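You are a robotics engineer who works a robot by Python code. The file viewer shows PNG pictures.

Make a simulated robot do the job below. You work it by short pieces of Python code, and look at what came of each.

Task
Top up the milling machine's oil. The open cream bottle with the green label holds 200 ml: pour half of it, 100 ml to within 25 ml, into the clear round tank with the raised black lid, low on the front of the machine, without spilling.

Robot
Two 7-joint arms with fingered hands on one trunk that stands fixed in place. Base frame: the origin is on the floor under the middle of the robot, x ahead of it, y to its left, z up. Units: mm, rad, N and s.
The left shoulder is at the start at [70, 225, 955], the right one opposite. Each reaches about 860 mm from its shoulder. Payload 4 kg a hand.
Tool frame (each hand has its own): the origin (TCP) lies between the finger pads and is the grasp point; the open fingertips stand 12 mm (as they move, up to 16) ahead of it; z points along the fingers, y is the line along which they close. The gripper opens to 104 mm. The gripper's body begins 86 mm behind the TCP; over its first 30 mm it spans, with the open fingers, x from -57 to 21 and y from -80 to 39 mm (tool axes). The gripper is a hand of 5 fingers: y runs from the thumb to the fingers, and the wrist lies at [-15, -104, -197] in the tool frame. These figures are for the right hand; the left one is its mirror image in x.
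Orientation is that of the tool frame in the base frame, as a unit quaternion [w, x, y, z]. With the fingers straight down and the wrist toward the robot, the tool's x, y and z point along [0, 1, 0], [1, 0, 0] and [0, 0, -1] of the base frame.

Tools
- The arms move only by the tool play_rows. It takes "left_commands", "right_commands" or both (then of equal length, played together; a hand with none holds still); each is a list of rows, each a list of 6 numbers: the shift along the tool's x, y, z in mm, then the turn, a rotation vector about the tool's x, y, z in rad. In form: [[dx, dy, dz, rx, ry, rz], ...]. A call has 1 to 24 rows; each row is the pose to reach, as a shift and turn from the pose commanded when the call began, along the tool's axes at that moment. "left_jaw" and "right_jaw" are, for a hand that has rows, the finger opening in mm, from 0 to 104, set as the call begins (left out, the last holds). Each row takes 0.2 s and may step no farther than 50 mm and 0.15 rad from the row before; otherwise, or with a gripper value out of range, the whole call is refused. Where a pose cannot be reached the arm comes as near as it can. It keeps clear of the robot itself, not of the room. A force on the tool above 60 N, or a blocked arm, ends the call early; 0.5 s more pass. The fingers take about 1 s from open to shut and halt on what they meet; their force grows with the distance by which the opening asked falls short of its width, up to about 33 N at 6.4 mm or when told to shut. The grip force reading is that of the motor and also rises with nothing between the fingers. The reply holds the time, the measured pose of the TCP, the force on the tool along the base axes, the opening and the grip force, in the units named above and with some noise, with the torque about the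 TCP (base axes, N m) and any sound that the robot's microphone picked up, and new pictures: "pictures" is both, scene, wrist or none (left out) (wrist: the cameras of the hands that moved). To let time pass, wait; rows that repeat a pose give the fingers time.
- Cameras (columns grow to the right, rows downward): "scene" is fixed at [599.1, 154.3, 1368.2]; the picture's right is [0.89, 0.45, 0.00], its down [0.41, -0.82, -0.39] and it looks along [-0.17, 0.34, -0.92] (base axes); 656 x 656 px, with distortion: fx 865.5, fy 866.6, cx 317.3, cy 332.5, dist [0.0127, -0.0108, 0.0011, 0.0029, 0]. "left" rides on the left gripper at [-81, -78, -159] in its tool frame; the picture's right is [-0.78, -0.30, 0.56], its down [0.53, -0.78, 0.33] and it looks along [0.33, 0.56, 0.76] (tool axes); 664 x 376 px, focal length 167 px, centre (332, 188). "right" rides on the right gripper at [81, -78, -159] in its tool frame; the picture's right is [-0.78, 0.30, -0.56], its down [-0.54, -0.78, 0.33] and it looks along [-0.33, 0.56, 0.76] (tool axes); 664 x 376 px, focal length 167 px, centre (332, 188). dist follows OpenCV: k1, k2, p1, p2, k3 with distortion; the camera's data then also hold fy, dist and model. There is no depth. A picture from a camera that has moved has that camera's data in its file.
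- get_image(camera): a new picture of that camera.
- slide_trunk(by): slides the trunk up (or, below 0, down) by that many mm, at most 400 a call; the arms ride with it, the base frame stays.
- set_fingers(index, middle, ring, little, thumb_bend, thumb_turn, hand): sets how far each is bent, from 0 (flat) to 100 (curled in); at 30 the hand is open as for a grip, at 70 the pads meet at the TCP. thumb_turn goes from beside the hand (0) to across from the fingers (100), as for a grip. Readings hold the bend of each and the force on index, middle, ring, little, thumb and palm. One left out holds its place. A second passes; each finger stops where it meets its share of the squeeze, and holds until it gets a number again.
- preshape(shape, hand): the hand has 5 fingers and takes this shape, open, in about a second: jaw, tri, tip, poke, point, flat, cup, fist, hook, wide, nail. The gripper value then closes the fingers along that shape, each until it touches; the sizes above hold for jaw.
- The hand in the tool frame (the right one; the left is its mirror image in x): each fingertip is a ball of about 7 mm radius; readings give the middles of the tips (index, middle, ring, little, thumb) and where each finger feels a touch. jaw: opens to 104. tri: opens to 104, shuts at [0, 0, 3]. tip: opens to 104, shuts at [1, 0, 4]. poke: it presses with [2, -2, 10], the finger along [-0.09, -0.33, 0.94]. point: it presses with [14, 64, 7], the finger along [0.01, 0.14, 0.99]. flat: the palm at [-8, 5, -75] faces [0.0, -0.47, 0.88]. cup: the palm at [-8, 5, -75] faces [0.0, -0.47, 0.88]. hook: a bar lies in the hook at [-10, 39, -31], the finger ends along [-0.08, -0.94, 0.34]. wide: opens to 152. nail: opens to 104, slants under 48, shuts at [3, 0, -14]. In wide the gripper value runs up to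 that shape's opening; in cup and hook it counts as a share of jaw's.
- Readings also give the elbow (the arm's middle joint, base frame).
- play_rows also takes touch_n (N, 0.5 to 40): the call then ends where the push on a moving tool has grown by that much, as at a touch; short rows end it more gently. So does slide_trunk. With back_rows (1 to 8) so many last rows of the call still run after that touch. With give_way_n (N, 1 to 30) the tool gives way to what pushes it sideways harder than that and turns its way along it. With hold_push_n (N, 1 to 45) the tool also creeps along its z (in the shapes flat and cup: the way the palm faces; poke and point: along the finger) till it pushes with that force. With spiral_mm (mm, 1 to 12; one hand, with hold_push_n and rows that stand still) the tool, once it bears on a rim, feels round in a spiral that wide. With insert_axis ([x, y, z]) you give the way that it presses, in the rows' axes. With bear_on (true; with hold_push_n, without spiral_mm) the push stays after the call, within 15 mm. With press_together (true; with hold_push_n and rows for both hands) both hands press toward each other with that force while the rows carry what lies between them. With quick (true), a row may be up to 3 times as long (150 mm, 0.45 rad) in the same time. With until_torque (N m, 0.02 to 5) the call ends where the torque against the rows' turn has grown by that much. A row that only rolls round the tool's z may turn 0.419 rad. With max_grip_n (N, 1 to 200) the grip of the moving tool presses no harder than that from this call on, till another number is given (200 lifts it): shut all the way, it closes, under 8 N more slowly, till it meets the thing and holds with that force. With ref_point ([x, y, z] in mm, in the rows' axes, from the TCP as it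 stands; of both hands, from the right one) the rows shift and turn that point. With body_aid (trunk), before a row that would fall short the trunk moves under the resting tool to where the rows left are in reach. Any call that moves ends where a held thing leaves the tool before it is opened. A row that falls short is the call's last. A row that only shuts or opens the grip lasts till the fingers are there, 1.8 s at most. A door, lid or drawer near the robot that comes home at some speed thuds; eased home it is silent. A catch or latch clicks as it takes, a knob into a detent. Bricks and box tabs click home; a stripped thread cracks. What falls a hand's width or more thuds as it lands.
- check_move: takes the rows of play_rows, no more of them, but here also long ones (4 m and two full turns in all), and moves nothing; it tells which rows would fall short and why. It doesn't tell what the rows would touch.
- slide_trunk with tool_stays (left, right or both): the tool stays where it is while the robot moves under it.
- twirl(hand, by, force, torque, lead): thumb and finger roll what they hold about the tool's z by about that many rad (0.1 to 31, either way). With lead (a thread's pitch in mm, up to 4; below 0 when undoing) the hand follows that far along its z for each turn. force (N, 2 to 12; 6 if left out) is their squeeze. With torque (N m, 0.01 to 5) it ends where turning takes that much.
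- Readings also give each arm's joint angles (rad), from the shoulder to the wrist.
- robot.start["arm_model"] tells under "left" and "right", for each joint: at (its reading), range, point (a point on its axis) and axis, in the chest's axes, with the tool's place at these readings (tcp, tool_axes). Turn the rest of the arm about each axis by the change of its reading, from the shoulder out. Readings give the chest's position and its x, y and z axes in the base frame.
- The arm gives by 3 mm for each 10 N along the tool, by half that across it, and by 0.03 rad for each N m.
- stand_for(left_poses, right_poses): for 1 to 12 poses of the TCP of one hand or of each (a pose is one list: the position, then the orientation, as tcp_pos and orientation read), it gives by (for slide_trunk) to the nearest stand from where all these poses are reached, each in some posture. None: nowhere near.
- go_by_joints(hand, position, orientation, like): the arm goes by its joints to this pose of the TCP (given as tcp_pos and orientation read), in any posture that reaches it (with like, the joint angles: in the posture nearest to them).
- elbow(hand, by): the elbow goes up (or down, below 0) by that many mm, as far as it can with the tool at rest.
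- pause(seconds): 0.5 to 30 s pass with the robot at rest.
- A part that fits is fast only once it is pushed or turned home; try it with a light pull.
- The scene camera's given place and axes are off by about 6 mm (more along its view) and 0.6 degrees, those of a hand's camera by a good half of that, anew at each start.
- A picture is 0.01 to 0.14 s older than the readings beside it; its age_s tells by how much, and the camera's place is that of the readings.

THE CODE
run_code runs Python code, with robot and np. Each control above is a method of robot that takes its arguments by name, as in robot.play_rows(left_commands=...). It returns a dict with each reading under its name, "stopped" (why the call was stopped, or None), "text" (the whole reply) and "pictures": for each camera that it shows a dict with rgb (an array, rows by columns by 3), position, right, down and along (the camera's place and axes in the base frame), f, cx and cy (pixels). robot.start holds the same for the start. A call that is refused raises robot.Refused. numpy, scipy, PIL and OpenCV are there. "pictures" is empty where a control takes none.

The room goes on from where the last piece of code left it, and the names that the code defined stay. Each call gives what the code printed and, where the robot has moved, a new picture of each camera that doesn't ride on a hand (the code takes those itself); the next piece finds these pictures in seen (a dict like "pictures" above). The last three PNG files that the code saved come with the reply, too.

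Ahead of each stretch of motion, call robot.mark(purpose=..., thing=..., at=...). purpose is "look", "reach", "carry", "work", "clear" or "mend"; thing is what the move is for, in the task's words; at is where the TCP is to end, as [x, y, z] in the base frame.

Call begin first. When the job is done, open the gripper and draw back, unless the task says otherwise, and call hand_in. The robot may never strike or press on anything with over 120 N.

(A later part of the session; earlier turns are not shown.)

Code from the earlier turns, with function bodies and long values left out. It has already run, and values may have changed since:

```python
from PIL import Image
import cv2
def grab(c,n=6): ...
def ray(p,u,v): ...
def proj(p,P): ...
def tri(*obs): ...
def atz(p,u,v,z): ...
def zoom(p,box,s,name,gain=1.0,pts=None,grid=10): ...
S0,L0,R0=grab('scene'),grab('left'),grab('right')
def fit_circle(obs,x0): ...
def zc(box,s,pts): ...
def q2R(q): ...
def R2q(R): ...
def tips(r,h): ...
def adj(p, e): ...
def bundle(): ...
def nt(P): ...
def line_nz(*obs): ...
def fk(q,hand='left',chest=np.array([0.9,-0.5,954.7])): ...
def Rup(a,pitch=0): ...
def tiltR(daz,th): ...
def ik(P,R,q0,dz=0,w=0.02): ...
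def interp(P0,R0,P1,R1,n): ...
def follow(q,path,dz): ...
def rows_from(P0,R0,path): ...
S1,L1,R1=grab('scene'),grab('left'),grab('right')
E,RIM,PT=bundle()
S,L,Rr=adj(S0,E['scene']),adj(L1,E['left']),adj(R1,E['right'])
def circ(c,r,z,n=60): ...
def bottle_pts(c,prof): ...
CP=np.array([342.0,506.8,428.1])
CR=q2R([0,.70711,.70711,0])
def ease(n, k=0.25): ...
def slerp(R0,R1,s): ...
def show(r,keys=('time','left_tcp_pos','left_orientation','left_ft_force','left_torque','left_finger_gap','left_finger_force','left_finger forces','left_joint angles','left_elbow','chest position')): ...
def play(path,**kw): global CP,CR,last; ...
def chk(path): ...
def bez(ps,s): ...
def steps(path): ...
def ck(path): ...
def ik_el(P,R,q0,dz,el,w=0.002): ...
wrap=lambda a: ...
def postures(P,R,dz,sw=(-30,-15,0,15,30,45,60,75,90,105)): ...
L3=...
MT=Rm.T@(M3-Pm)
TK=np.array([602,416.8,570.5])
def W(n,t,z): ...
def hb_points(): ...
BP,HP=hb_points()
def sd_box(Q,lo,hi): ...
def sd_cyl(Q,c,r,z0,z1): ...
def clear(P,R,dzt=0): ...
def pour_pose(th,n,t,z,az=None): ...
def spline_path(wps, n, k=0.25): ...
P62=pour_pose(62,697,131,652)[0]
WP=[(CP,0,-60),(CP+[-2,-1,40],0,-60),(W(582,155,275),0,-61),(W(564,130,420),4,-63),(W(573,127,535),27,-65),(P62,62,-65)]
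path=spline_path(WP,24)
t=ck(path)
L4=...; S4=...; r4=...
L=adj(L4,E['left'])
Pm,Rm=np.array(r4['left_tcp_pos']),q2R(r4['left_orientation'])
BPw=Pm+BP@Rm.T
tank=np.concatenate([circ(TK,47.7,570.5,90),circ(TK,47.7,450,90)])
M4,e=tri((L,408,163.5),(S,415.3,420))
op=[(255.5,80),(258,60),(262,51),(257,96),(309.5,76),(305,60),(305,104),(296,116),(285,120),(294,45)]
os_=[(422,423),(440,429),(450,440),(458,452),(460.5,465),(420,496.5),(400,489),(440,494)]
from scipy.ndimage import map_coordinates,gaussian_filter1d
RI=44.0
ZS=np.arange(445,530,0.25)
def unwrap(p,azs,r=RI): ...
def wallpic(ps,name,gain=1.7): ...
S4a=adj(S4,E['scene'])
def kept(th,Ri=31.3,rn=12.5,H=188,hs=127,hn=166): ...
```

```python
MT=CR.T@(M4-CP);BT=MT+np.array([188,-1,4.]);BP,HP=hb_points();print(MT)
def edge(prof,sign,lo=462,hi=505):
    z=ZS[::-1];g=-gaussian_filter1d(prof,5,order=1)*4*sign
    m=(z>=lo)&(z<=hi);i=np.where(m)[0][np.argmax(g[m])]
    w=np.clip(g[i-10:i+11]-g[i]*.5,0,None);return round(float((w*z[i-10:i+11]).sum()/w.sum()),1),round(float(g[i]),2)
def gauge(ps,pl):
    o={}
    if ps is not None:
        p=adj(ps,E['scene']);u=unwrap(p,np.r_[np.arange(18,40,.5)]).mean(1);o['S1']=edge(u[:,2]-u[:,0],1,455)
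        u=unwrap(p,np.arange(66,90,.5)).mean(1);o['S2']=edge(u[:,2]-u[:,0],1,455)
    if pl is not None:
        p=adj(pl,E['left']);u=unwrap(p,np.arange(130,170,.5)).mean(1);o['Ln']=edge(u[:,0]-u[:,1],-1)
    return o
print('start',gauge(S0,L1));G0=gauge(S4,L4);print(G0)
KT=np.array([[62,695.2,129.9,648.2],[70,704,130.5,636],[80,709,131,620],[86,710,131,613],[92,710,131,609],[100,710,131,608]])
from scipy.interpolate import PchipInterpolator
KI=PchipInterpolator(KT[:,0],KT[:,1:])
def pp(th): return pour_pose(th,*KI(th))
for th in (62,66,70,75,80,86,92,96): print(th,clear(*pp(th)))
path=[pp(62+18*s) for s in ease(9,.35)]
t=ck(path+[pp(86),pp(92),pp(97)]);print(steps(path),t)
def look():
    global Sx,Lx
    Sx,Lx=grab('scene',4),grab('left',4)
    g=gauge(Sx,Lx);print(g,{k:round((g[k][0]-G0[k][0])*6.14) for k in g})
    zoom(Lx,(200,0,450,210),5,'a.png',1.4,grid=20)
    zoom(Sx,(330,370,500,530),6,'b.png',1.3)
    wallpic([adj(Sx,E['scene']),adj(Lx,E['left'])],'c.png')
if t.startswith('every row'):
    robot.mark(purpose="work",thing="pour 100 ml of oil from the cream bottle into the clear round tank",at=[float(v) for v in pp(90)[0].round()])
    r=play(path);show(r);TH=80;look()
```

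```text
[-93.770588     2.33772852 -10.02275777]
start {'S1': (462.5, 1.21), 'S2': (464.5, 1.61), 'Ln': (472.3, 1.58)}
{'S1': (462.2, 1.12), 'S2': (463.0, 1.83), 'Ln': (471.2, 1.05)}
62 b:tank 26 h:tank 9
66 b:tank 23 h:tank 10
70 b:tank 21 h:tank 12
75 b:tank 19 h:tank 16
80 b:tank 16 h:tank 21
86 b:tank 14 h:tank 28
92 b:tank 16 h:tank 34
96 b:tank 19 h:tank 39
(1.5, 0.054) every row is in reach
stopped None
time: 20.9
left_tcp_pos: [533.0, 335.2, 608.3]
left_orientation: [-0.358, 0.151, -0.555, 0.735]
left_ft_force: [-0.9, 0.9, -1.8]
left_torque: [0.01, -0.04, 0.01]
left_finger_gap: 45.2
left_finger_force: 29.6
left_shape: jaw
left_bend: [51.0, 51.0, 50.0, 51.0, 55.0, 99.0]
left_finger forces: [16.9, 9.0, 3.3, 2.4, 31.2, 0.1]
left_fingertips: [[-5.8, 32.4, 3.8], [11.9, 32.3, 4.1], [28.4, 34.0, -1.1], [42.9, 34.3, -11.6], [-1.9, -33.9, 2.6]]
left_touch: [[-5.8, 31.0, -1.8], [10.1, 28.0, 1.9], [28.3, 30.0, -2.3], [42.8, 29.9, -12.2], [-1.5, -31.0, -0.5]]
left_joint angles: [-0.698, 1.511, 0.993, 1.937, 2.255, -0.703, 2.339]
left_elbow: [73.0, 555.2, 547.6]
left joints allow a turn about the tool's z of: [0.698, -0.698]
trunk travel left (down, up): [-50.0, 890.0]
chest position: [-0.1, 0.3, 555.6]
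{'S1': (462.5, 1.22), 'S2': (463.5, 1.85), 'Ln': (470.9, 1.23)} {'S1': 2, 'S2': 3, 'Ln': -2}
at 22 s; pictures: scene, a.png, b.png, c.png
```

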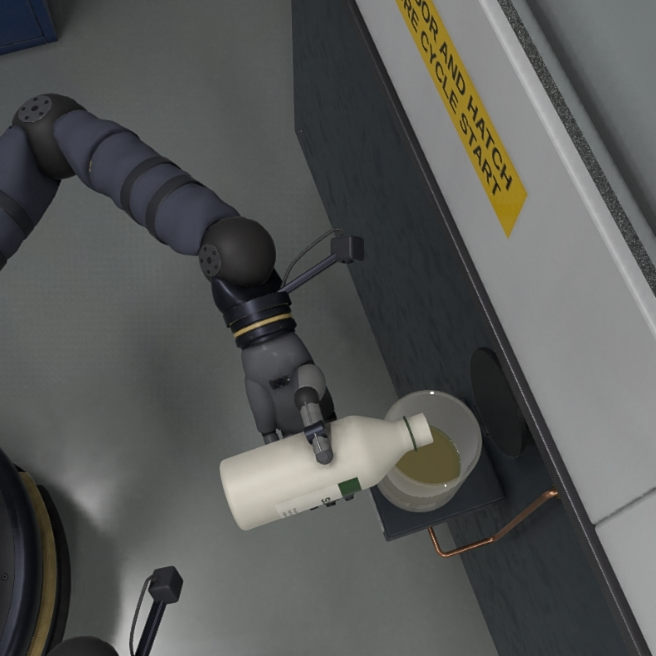

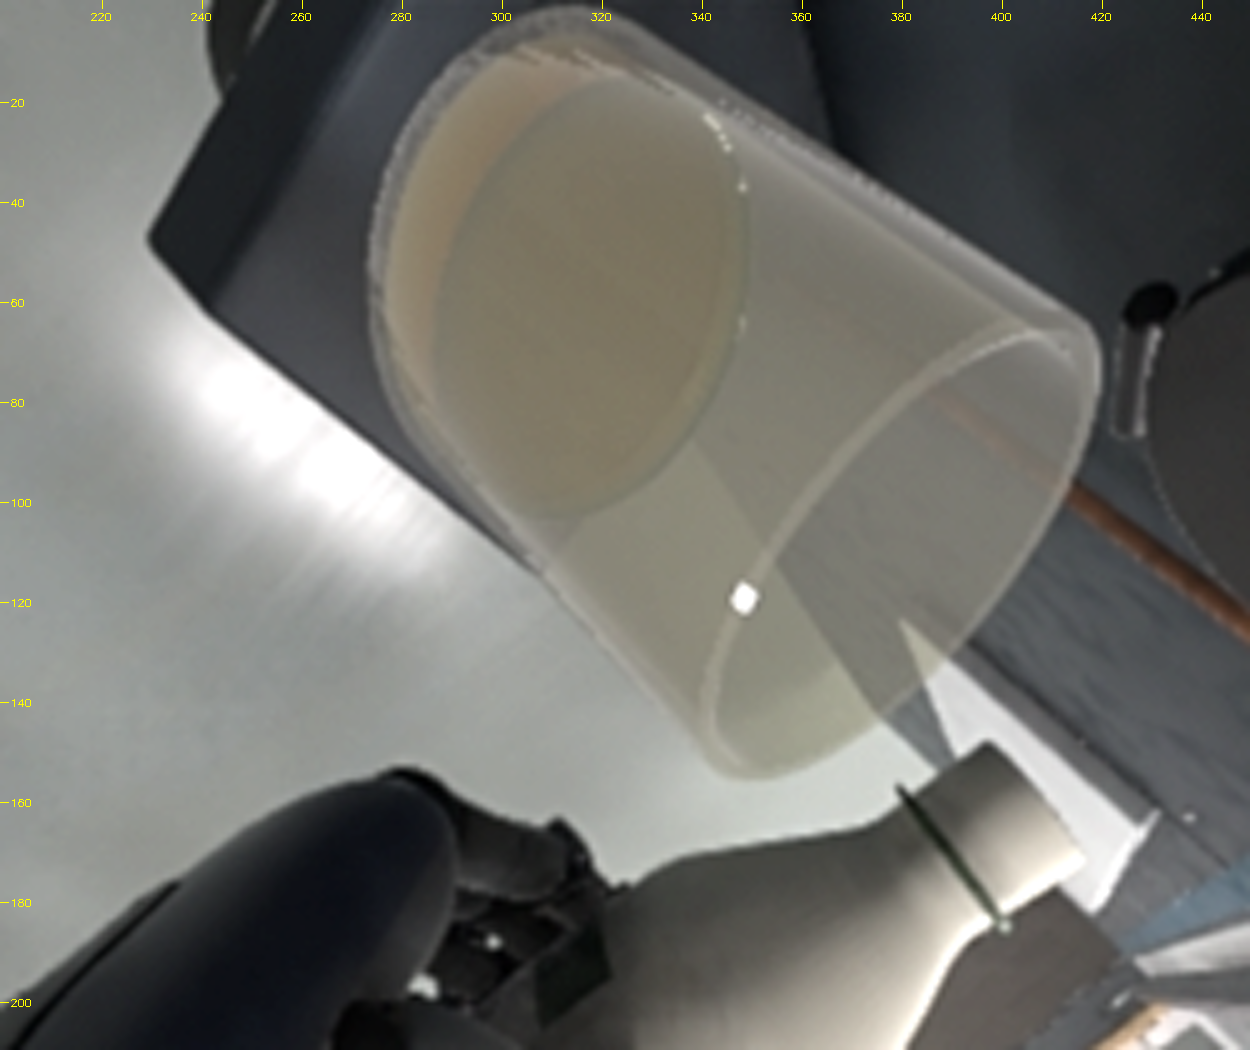

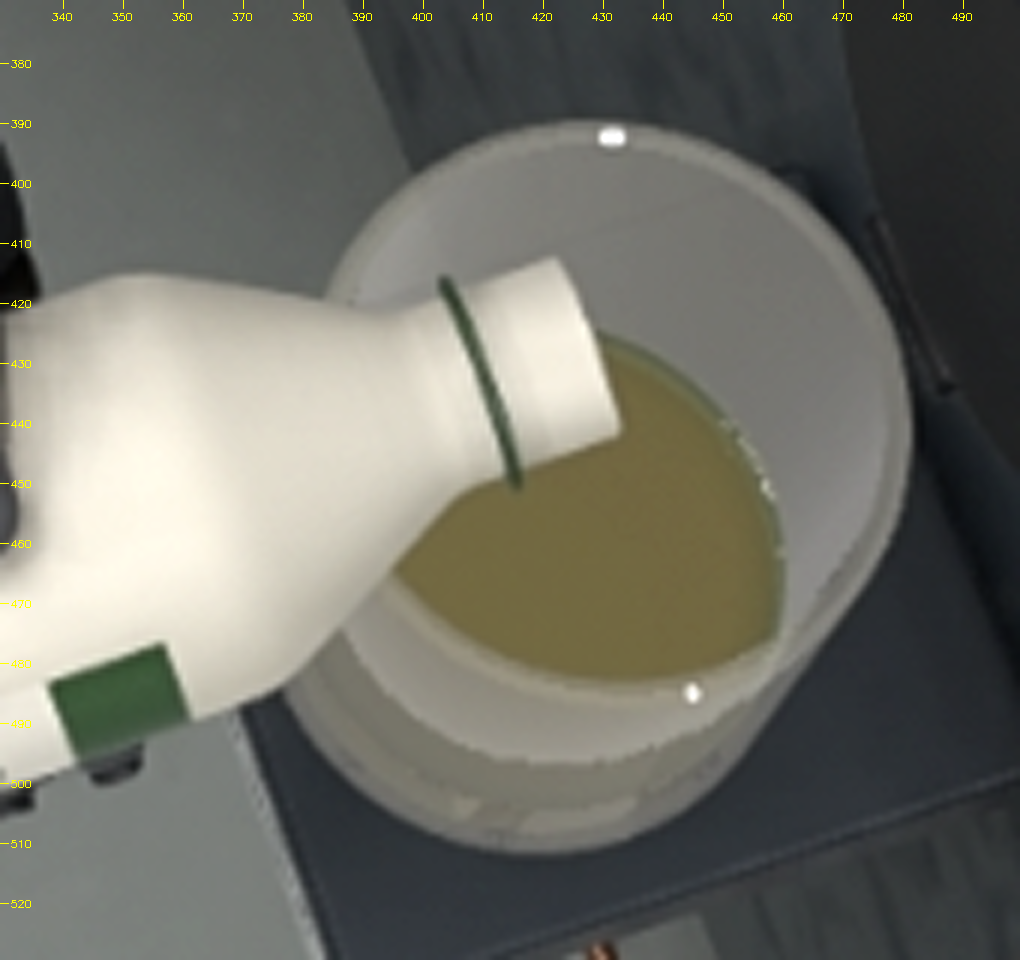

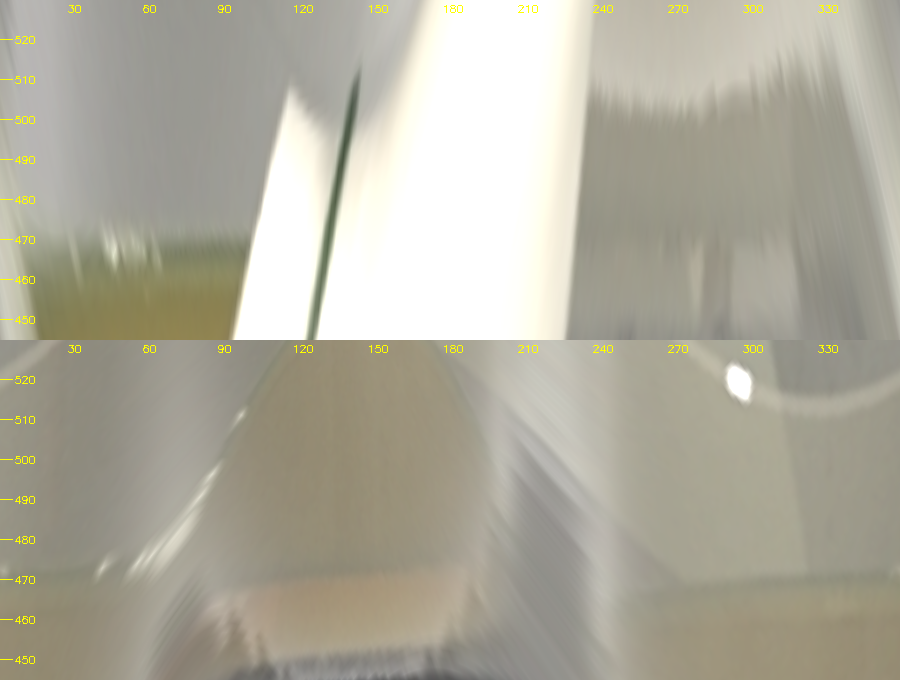

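```python
import time
print('mouth',nt(tri((adj(Lx,E['left']),407,159.7),(S,427.5,427))[0]))
G0={'S1':(462.4,),'S2':(463.5,),'Ln':(471.0,)}
LOG=[]
def vol(r):
    g=gauge(r['pictures']['scene'],r['pictures']['left']);v={k:round((g[k][0]-G0[k][0])*6.14) for k in g}
    LOG.append((r['time'],TH,v,r));print(r['time'],TH,v,r['left_ft_force'],r['left_fingertips'][4],r['stopped'])
    return float(np.median(list(v.values())))
def tilt(th,n):
    global TH
    r=play([pp(TH+(th-TH)*(i+1)/n) for i in range(n)],pictures='both');TH=th;return r
def pics(r):
    Sx,Lx=r['pictures']['scene'],r['pictures']['left']
    zoom(Lx,(230,0,480,210),5,'a.png',1.4,grid=20)
    zoom(Sx,(330,370,500,530),6,'b.png',1.3)
    wallpic([adj(Sx,E['scene']),adj(Lx,E['left'])],'c.png')
r=tilt(84,6);v=vol(r)
while v<10 and TH<88.4 and not r['stopped']:
    r=tilt(TH+1.5,5);v=vol(r)
pics(r)
```

```text
mouth [711.1 131.5 616.4]
23.2 84 {'S1': -2, 'S2': 1, 'Ln': -15} [-0.3, 0.2, -3.0] [-1.9, -33.9, 2.6] None
24.5 85.5 {'S1': 18, 'S2': 28, 'Ln': -7} [-0.6, -0.3, -1.7] [-1.9, -33.9, 2.6] None
at 25 s; pictures: scene, a.png, b.png, c.png
```

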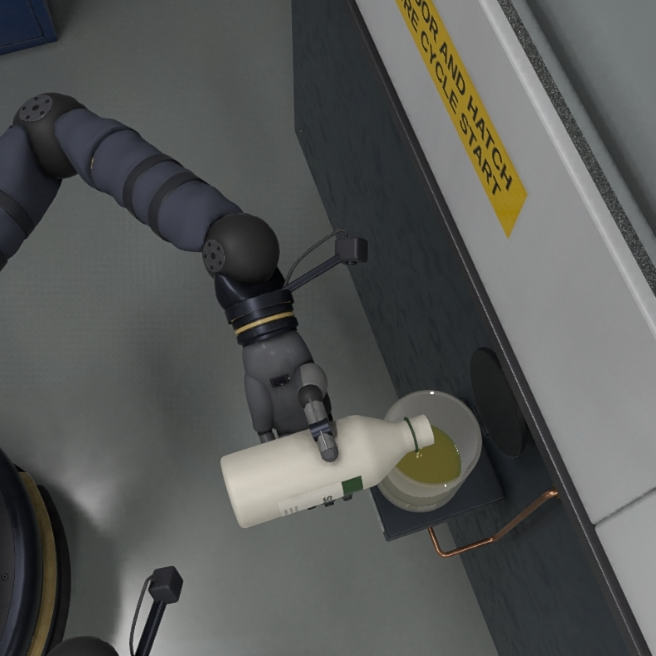

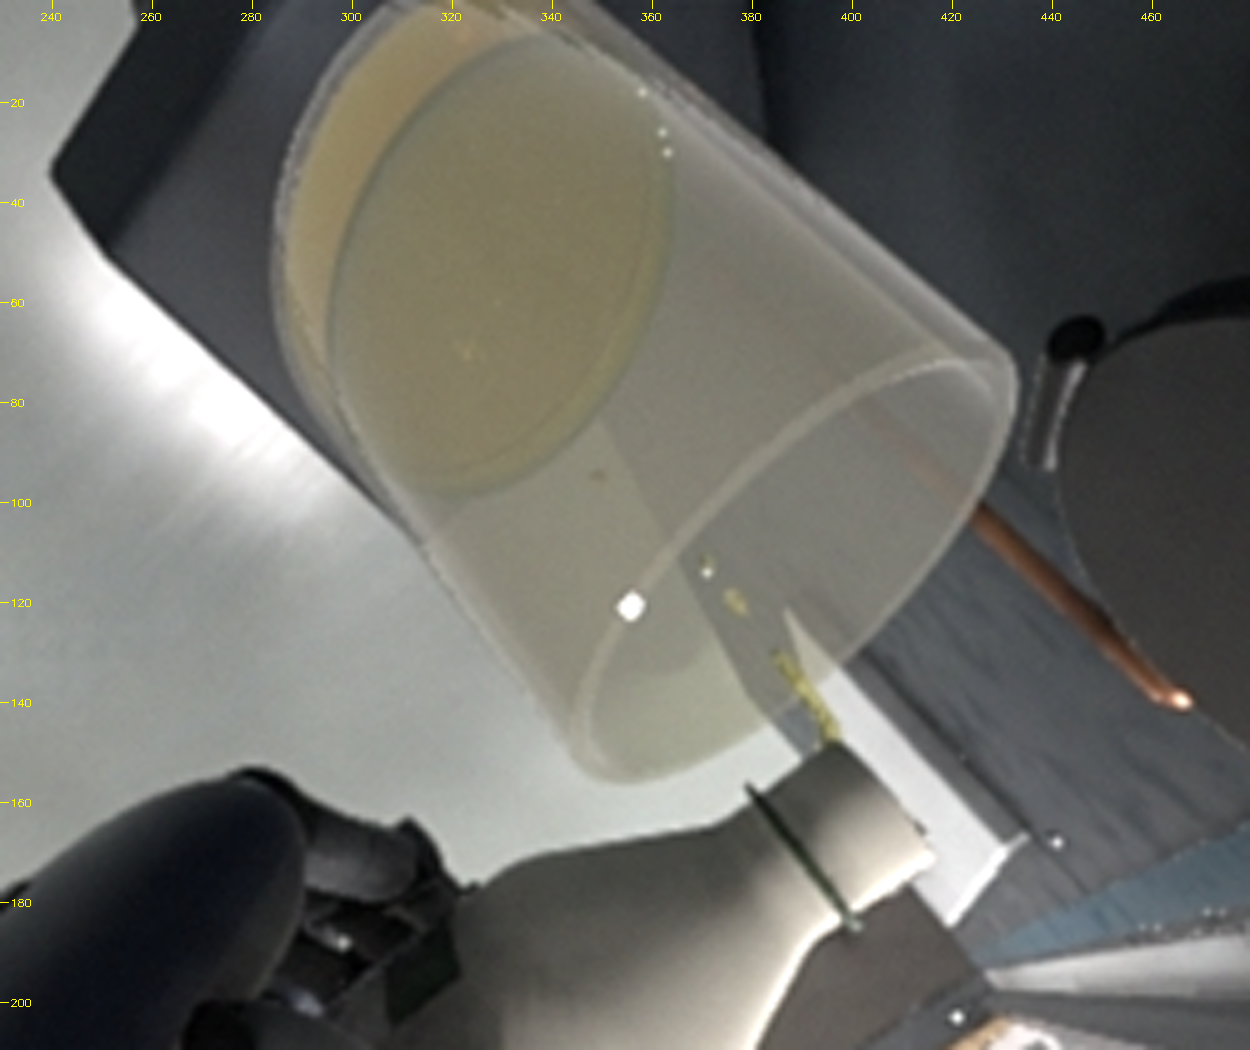

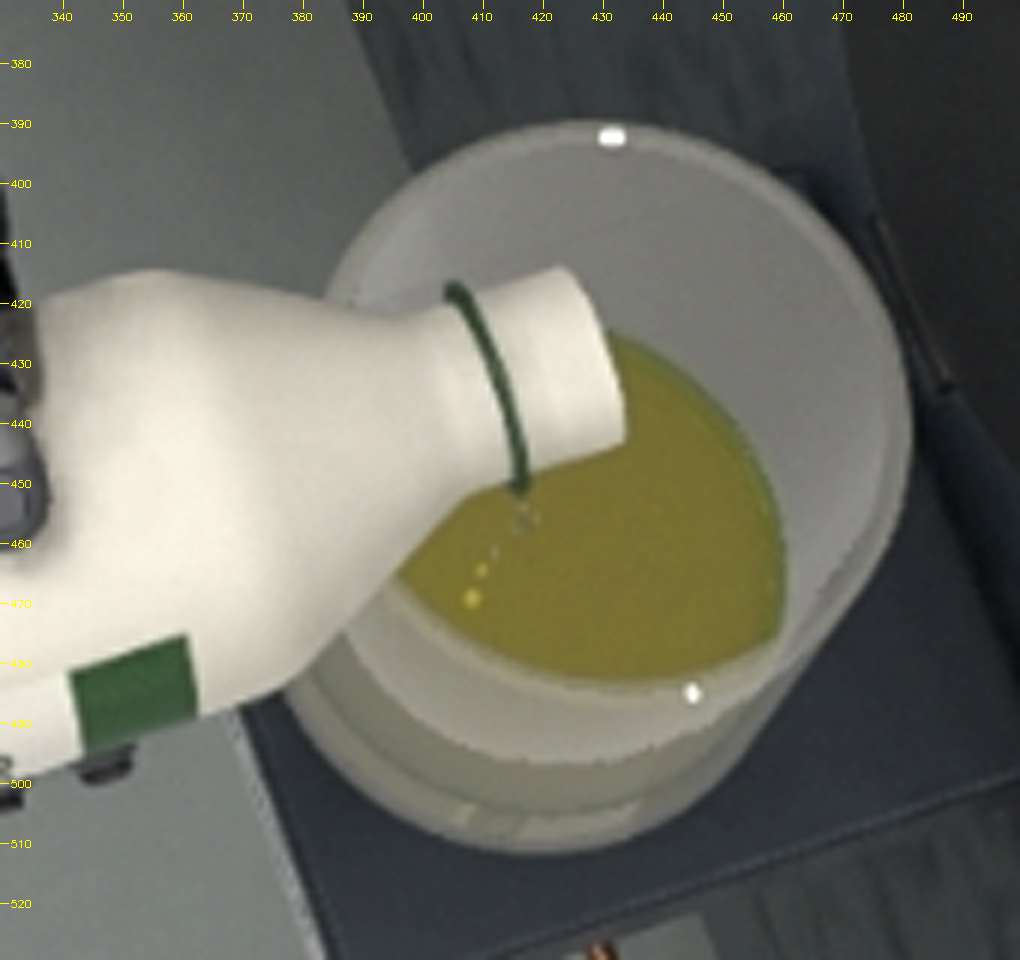

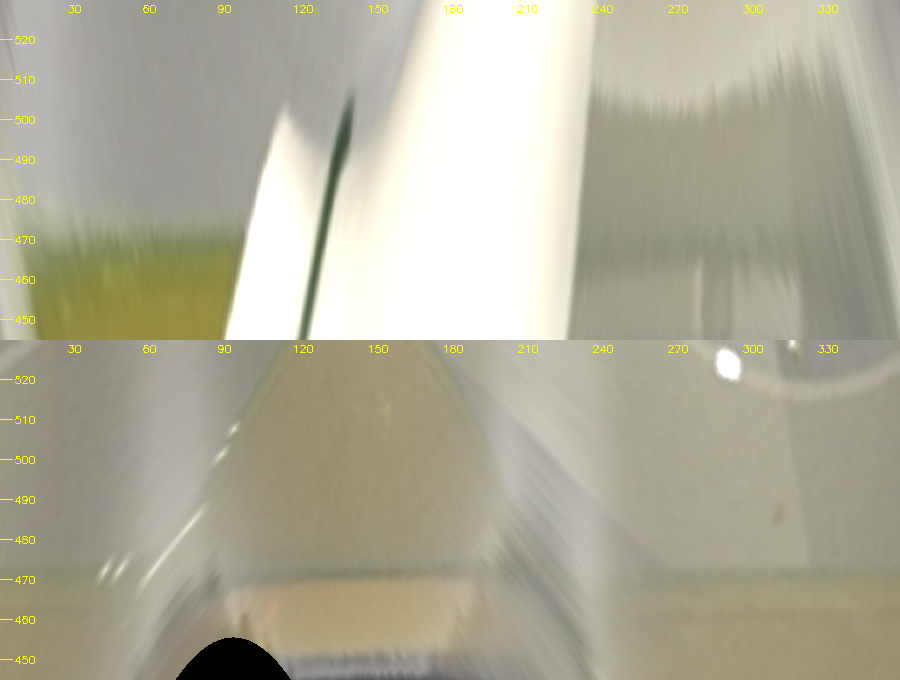

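```python
def gauge(ps,pl):
    o={}
    if ps is not None:
        p=adj(ps,E['scene'])
        u=unwrap(p,np.arange(24,40,.5)).mean(1);o['S1']=edge(u[:,2],1,460)
        u=unwrap(p,np.arange(68,92,.5)).mean(1);o['S2']=edge(u[:,2],1,460)
    if pl is not None:
        p=adj(pl,E['left']);u=unwrap(p,np.arange(140,172,.5)).mean(1);o['Ln']=edge(u[:,0]-u[:,1],-1)
        o['Lbot']=edge(u[:,0]-u[:,2],1,447,460)
        u=unwrap(p,np.arange(268,298,.5)).mean(1);o['Lf']=edge(u[:,2],1,466)
    return o
print('S0',gauge(S0,L1));print('S4',gauge(S4,L4));print('80',gauge(Sx,Lx))
for t,th,v,r in LOG: print(t,th,gauge(r['pictures']['scene'],r['pictures']['left']))
print('seen',gauge(seen['scene'],None))
a=robot.get_image(camera='scene')['pictures']['scene'];b=robot.get_image(camera='left')['pictures']['left']
print('now',gauge(a,b));pics({'pictures':{'scene':a,'left':b}})
```

```text
S0 {'S1': (468.0, 3.43), 'S2': (469.6, 4.7), 'Ln': (472.4, 1.58), 'Lbot': (453.7, 3.97), 'Lf': (464.7, 0.35)}
S4 {'S1': (468.0, 3.32), 'S2': (469.7, 4.79), 'Ln': (471.4, 1.02), 'Lbot': (452.7, 2.34), 'Lf': (470.6, 1.46)}
80 {'S1': (468.0, 3.33), 'S2': (469.6, 4.63), 'Ln': (471.3, 1.18), 'Lbot': (452.8, 2.62), 'Lf': (469.6, 1.92)}
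23.2 84 {'S1': (467.8, 3.25), 'S2': (469.5, 4.52), 'Ln': (468.7, 1.2), 'Lbot': (450.2, 2.66), 'Lf': (469.6, 2.16)}
24.5 85.5 {'S1': (469.7, 4.54), 'S2': (471.0, 5.02), 'Ln': (469.9, 1.66), 'Lbot': (452.0, 4.26), 'Lf': (472.5, 2.6)}
seen {'S1': (470.0, 4.54), 'S2': (471.1, 5.02)}
now {'S1': (470.8, 4.85), 'S2': (473.2, 5.05), 'Ln': (472.1, 1.74), 'Lbot': (451.5, 4.0), 'Lf': (474.7, 2.63)}
at 28 s; pictures: a.png, b.png, c.png
```

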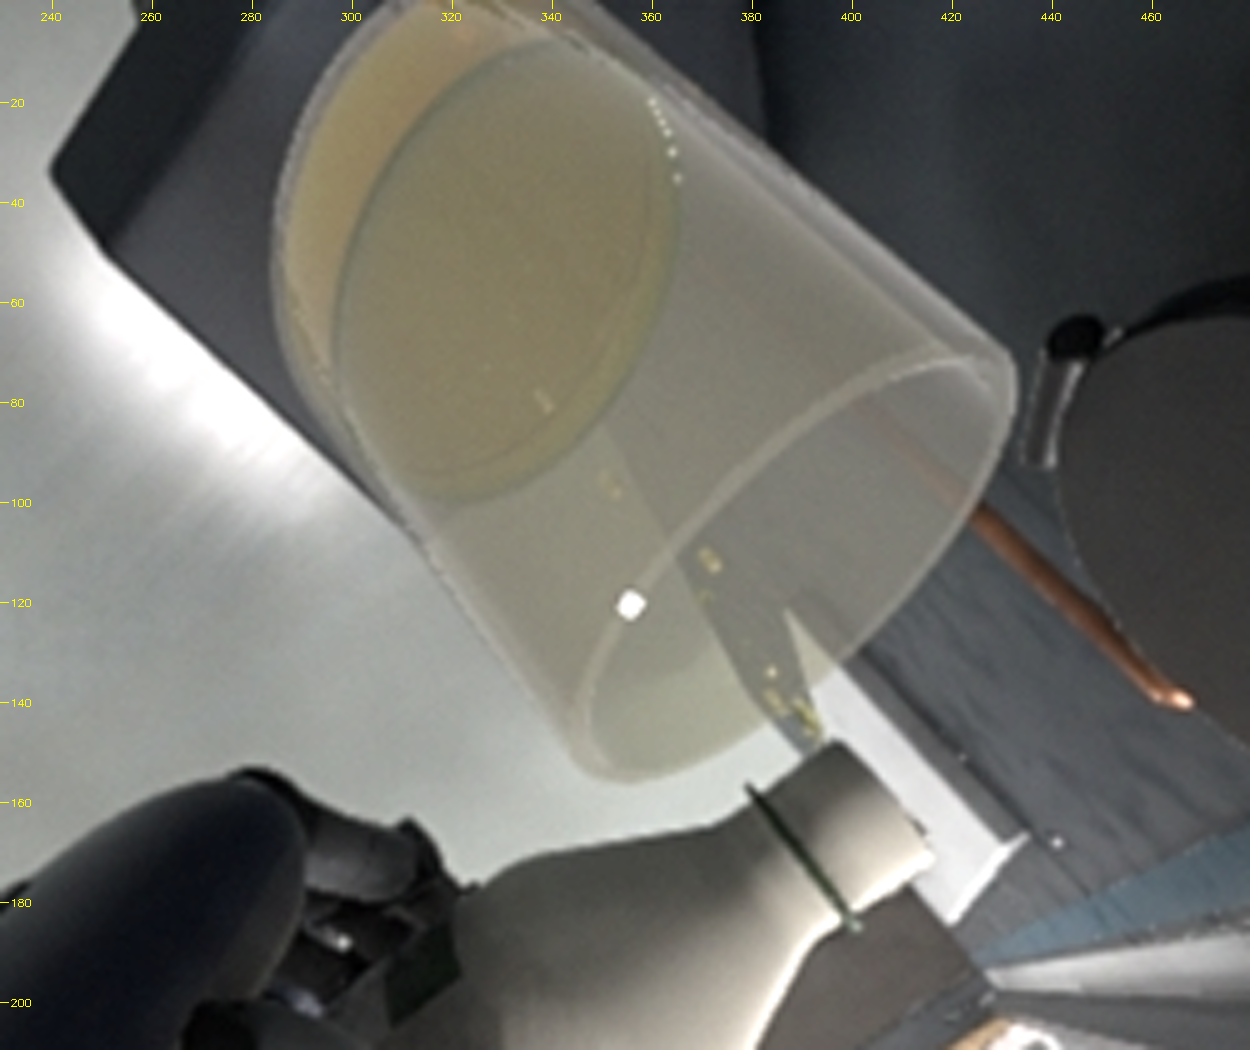

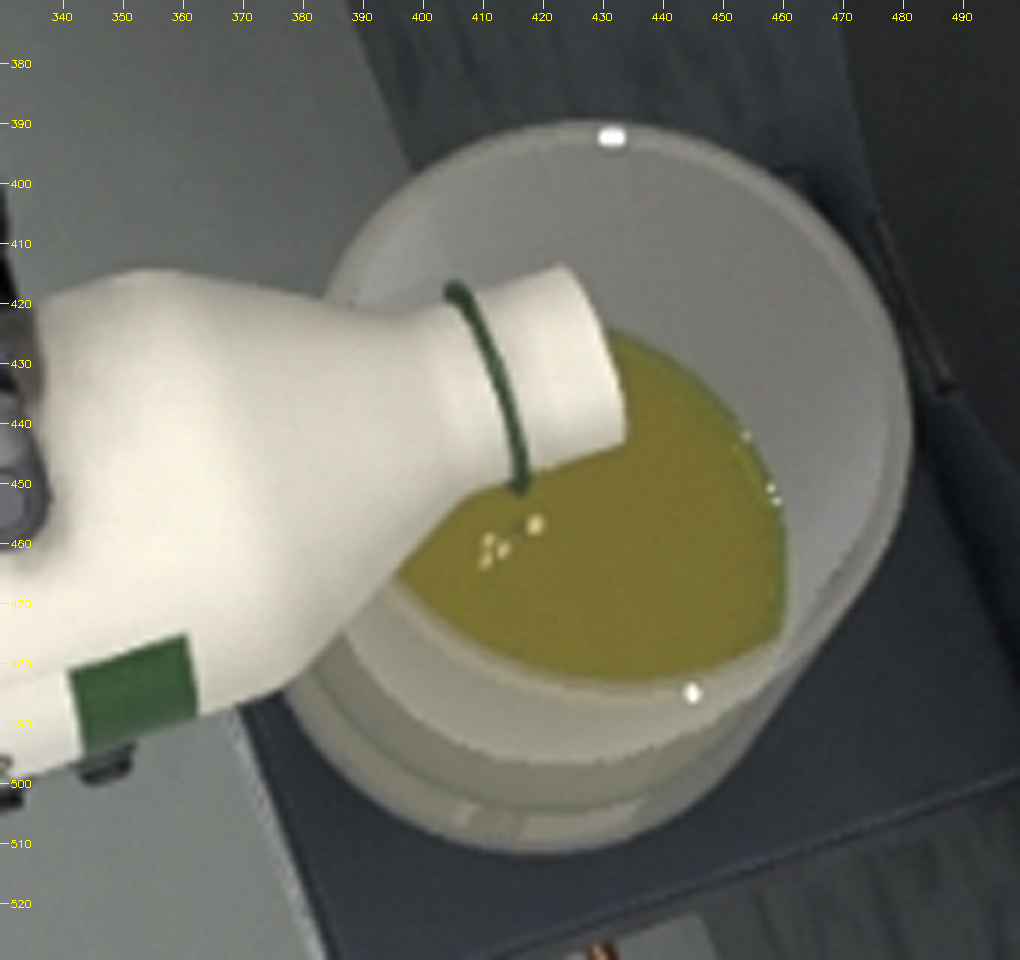

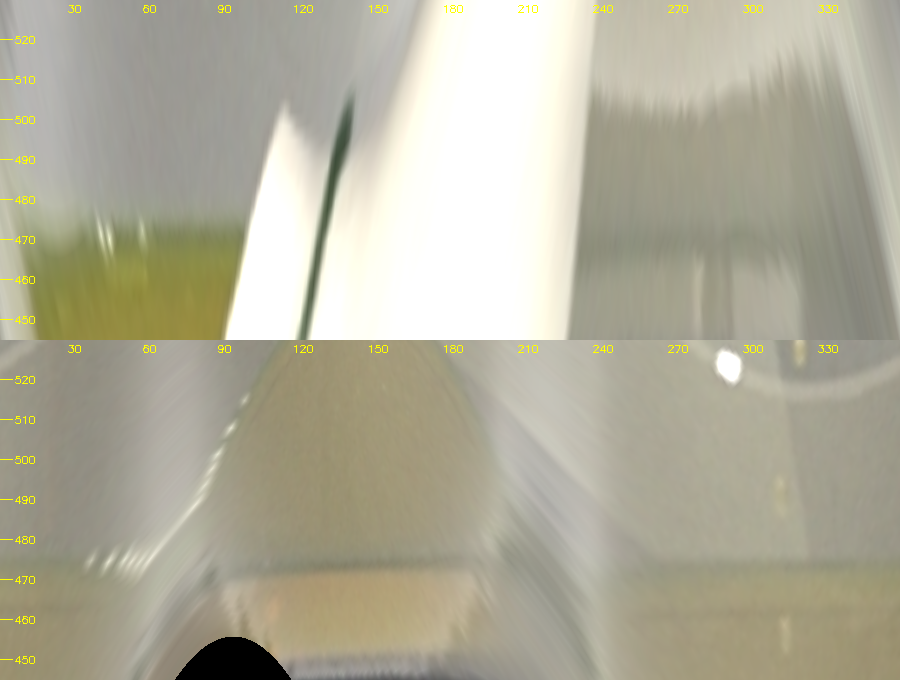

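```python
def vol(r):
    g=gauge(r['pictures']['scene'],r['pictures']['left'])
    v={'S1':g['S1'][0]-469.8,'S2':g['S2'][0]-471.0,'Lm':(g['Ln'][0]+g['Lf'][0])/2-471.2,'Lb':g['Ln'][0]-g['Lbot'][0]-17.9}
    v={k:round(x*6.14+4) for k,x in v.items()}
    m=float(np.median(list(v.values())));LOG.append((r['time'],TH,m,r));print(r['time'],TH,v,m,r['left_fingertips'][4],r['stopped'])
    return m
r=tilt(87.5,5);v=vol(r);t0=r['time'];rate=6
for i in range(14):
    if r['stopped']: break
    if v+rate*0.55>=96: break
    left=98-v-rate*0.55
    step=1.3 if rate<9 else (0.7 if rate<13 else 0.1)
    if left<20: step=min(step,0.4)
    n=int(np.clip(round((left/max(rate,3)-0.35)/0.2),1,4))
    r=tilt(min(TH+step*n/4,93),n);v2=vol(r);rate=max(1,0.4*rate+0.6*(v2-v)/(r['time']-t0));v=v2;t0=r['time'];print('  rate',round(rate,1))
rlast=r
th0=TH
r=play([pp(th0+(76-th0)*s) for s in (.25,.6,.88,1)],pictures='both');TH=76;vol(r);show(r)
zoom(rlast['pictures']['left'],(230,0,480,210),4,'d.png',1.4,grid=20)
Sx,Lx=grab('scene',4),grab('left',4);print(gauge(Sx,Lx));vol({'pictures':{'scene':Sx,'left':Lx},'time':0,'left_fingertips':r['left_fingertips'],'stopped':None})
zoom(Lx,(200,0,450,210),5,'a.png',1.4,grid=20)
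wallpic([adj(Sx,E['scene']),adj(Lx,E['left'])],'c.png')
```

```text
32.7 87.5 {'S1': 32, 'S2': 30, 'Lm': 17, 'Lb': 30} 30.0 [-1.9, -33.9, 2.6] None
34.0 88.8 {'S1': 28, 'S2': 38, 'Lm': 27, 'Lb': 39} 33.0 [-1.9, -33.9, 2.6] None
  rate 3.8
35.1 90.1 {'S1': 46, 'S2': 53, 'Lm': 46, 'Lb': 57} 49.5 [-1.9, -33.9, 2.6] None
  rate 10.5
36.4 90.8 {'S1': 73, 'S2': 73, 'Lm': 64, 'Lb': 76} 73.0 [-1.9, -33.9, 2.6] None
  rate 15.1
37.8 90.89999999999999 {'S1': 86, 'S2': 85, 'Lm': 71, 'Lb': 87} 85.5 [-1.9, -33.9, 2.6] None
  rate 11.4
38.3 90.99999999999999 {'S1': 85, 'S2': 88, 'Lm': 76, 'Lb': 91} 86.5 [-1.9, -33.9, 2.6] None
  rate 5.8
39.6 91.39999999999999 {'S1': 59, 'S2': 96, 'Lm': 83, 'Lb': 99} 89.5 [-1.9, -33.9, 2.6] None
  rate 3.7
40.6 91.8 {'S1': 107, 'S2': 105, 'Lm': 94, 'Lb': 104} 104.5 [-1.9, -33.9, 2.6] None
  rate 10.5
41.9 76 {'S1': 114, 'S2': 108, 'Lm': 99, 'Lb': 111} 109.5 [-1.9, -33.9, 2.6] None
stopped None
time: 41.9
left_tcp_pos: [532.1, 335.8, 609.1]
left_orientation: [-0.374, 0.127, -0.564, 0.725]
left_ft_force: [0.1, -0.4, -0.8]
left_torque: [-0.01, -0.02, 0.02]
left_finger_gap: 45.1
left_finger_force: 29.8
left_shape: jaw
left_bend: [51.0, 51.0, 50.0, 51.0, 55.0, 99.0]
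left_finger forces: [16.7, 9.0, 3.2, 2.2, 31.4, 0.0]
left_fingertips: [[-5.8, 32.4, 3.8], [11.9, 32.3, 4.1], [28.4, 34.0, -1.1], [42.9, 34.3, -11.6], [-1.9, -33.9, 2.6]]
left_touch: [[-5.6, 30.8, -2.2], [11.2, 27.9, 1.4], [27.8, 28.7, -1.9], [42.3, 28.7, -11.4], [-2.5, -30.9, -1.3]]
left_joint angles: [-0.67, 1.503, 0.969, 1.948, 2.224, -0.693, 2.3]
left_elbow: [75.7, 556.7, 544.2]
left joints allow a turn about the tool's z of: [0.524, -0.698]
trunk travel left (down, up): [-50.0, 890.0]
chest position: [-0.1, 0.3, 555.6]
{'S1': (487.3, 5.46), 'S2': (488.0, 5.24), 'Ln': (484.4, 1.69), 'Lbot': (449.5, 3.34), 'Lf': (488.6, 2.33)}
0 76 {'S1': 111, 'S2': 108, 'Lm': 98, 'Lb': 108} 108.0 [-1.9, -33.9, 2.6] None
at 43 s; pictures: scene, d.png, a.png, c.png
```

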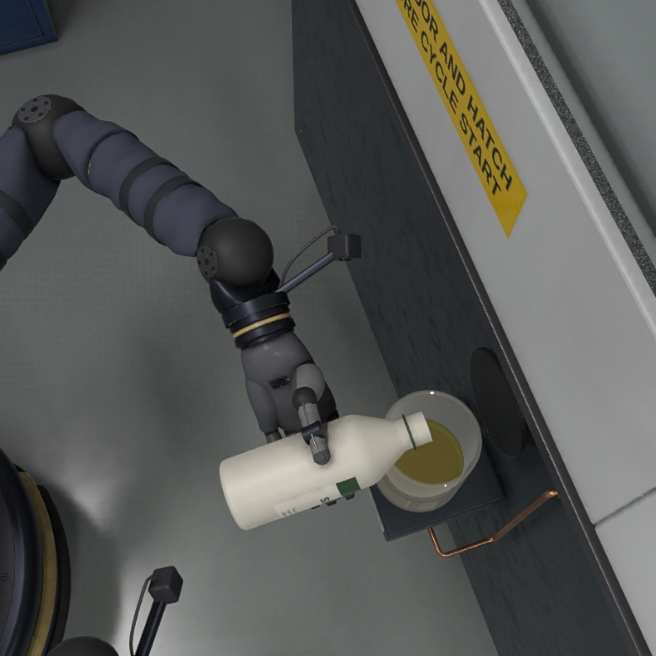

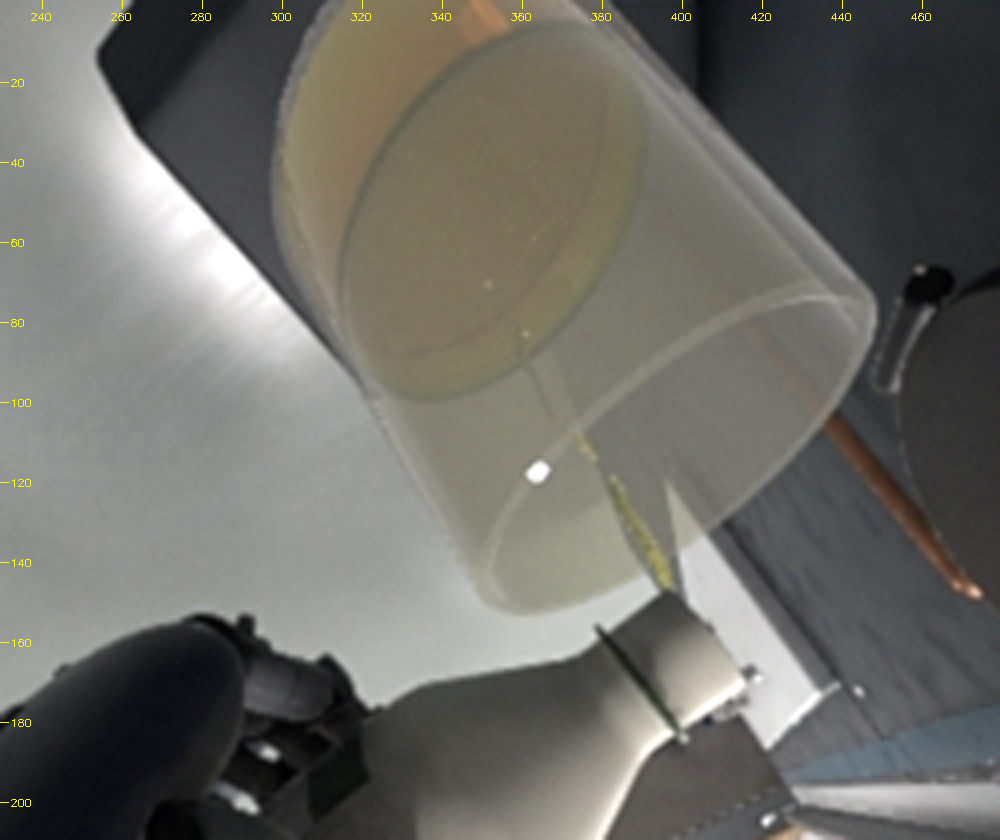

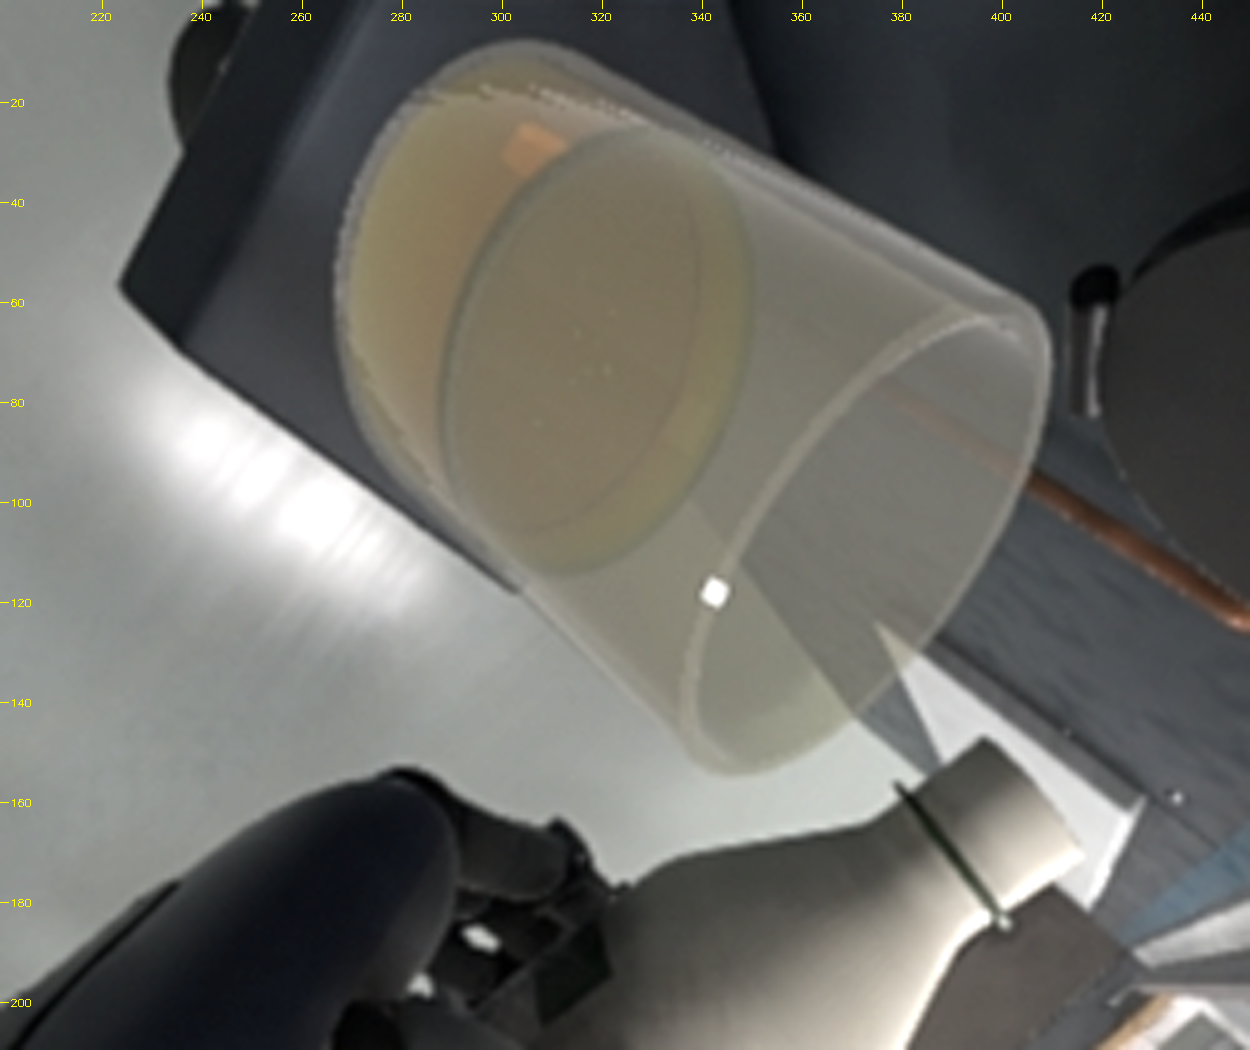

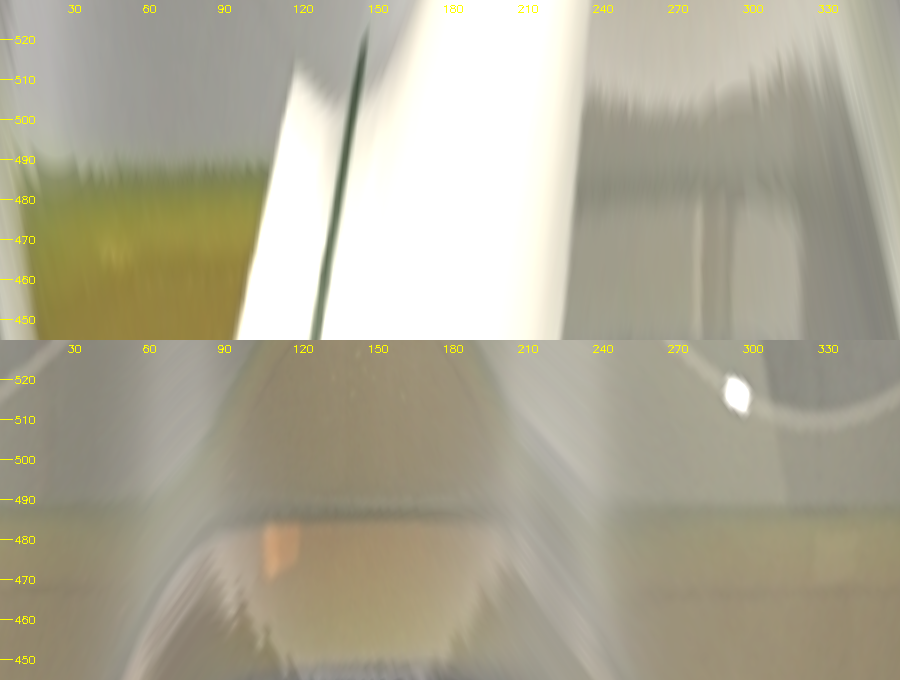

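```python
r5=r;S5,L5=grab('scene'),grab('left')
Sa,La=adj(S5,E['scene']),adj(L5,E['left'])
Pm,Rm=np.array(r5['left_tcp_pos']),q2R(r5['left_orientation'])
M5,e=tri((La,406.7,159.2),(Sa,426,425.3));print(M5,e,Rm.T@(M5-Pm),CR.T@(M5-CP))
BPw=CP+BP@CR.T
zoom(S5,(205,390,445,545),5,'a.png',1.0,pts=proj(Sa,BPw))
zoom(L5,(240,135,430,295),6,'b.png',1.3,pts=proj(La,BPw))
zoom(L3,(240,135,430,295),6,'c.png',1.3)
```

```text
[593.7 408.5 622. ] [np.float64(0.9), np.float64(0.9)] [-95.29595169   6.71693104 -10.94643452] [-93.85633335   6.30766067 -11.38879036]
at 43 s; pictures: a.png, b.png, c.png
```

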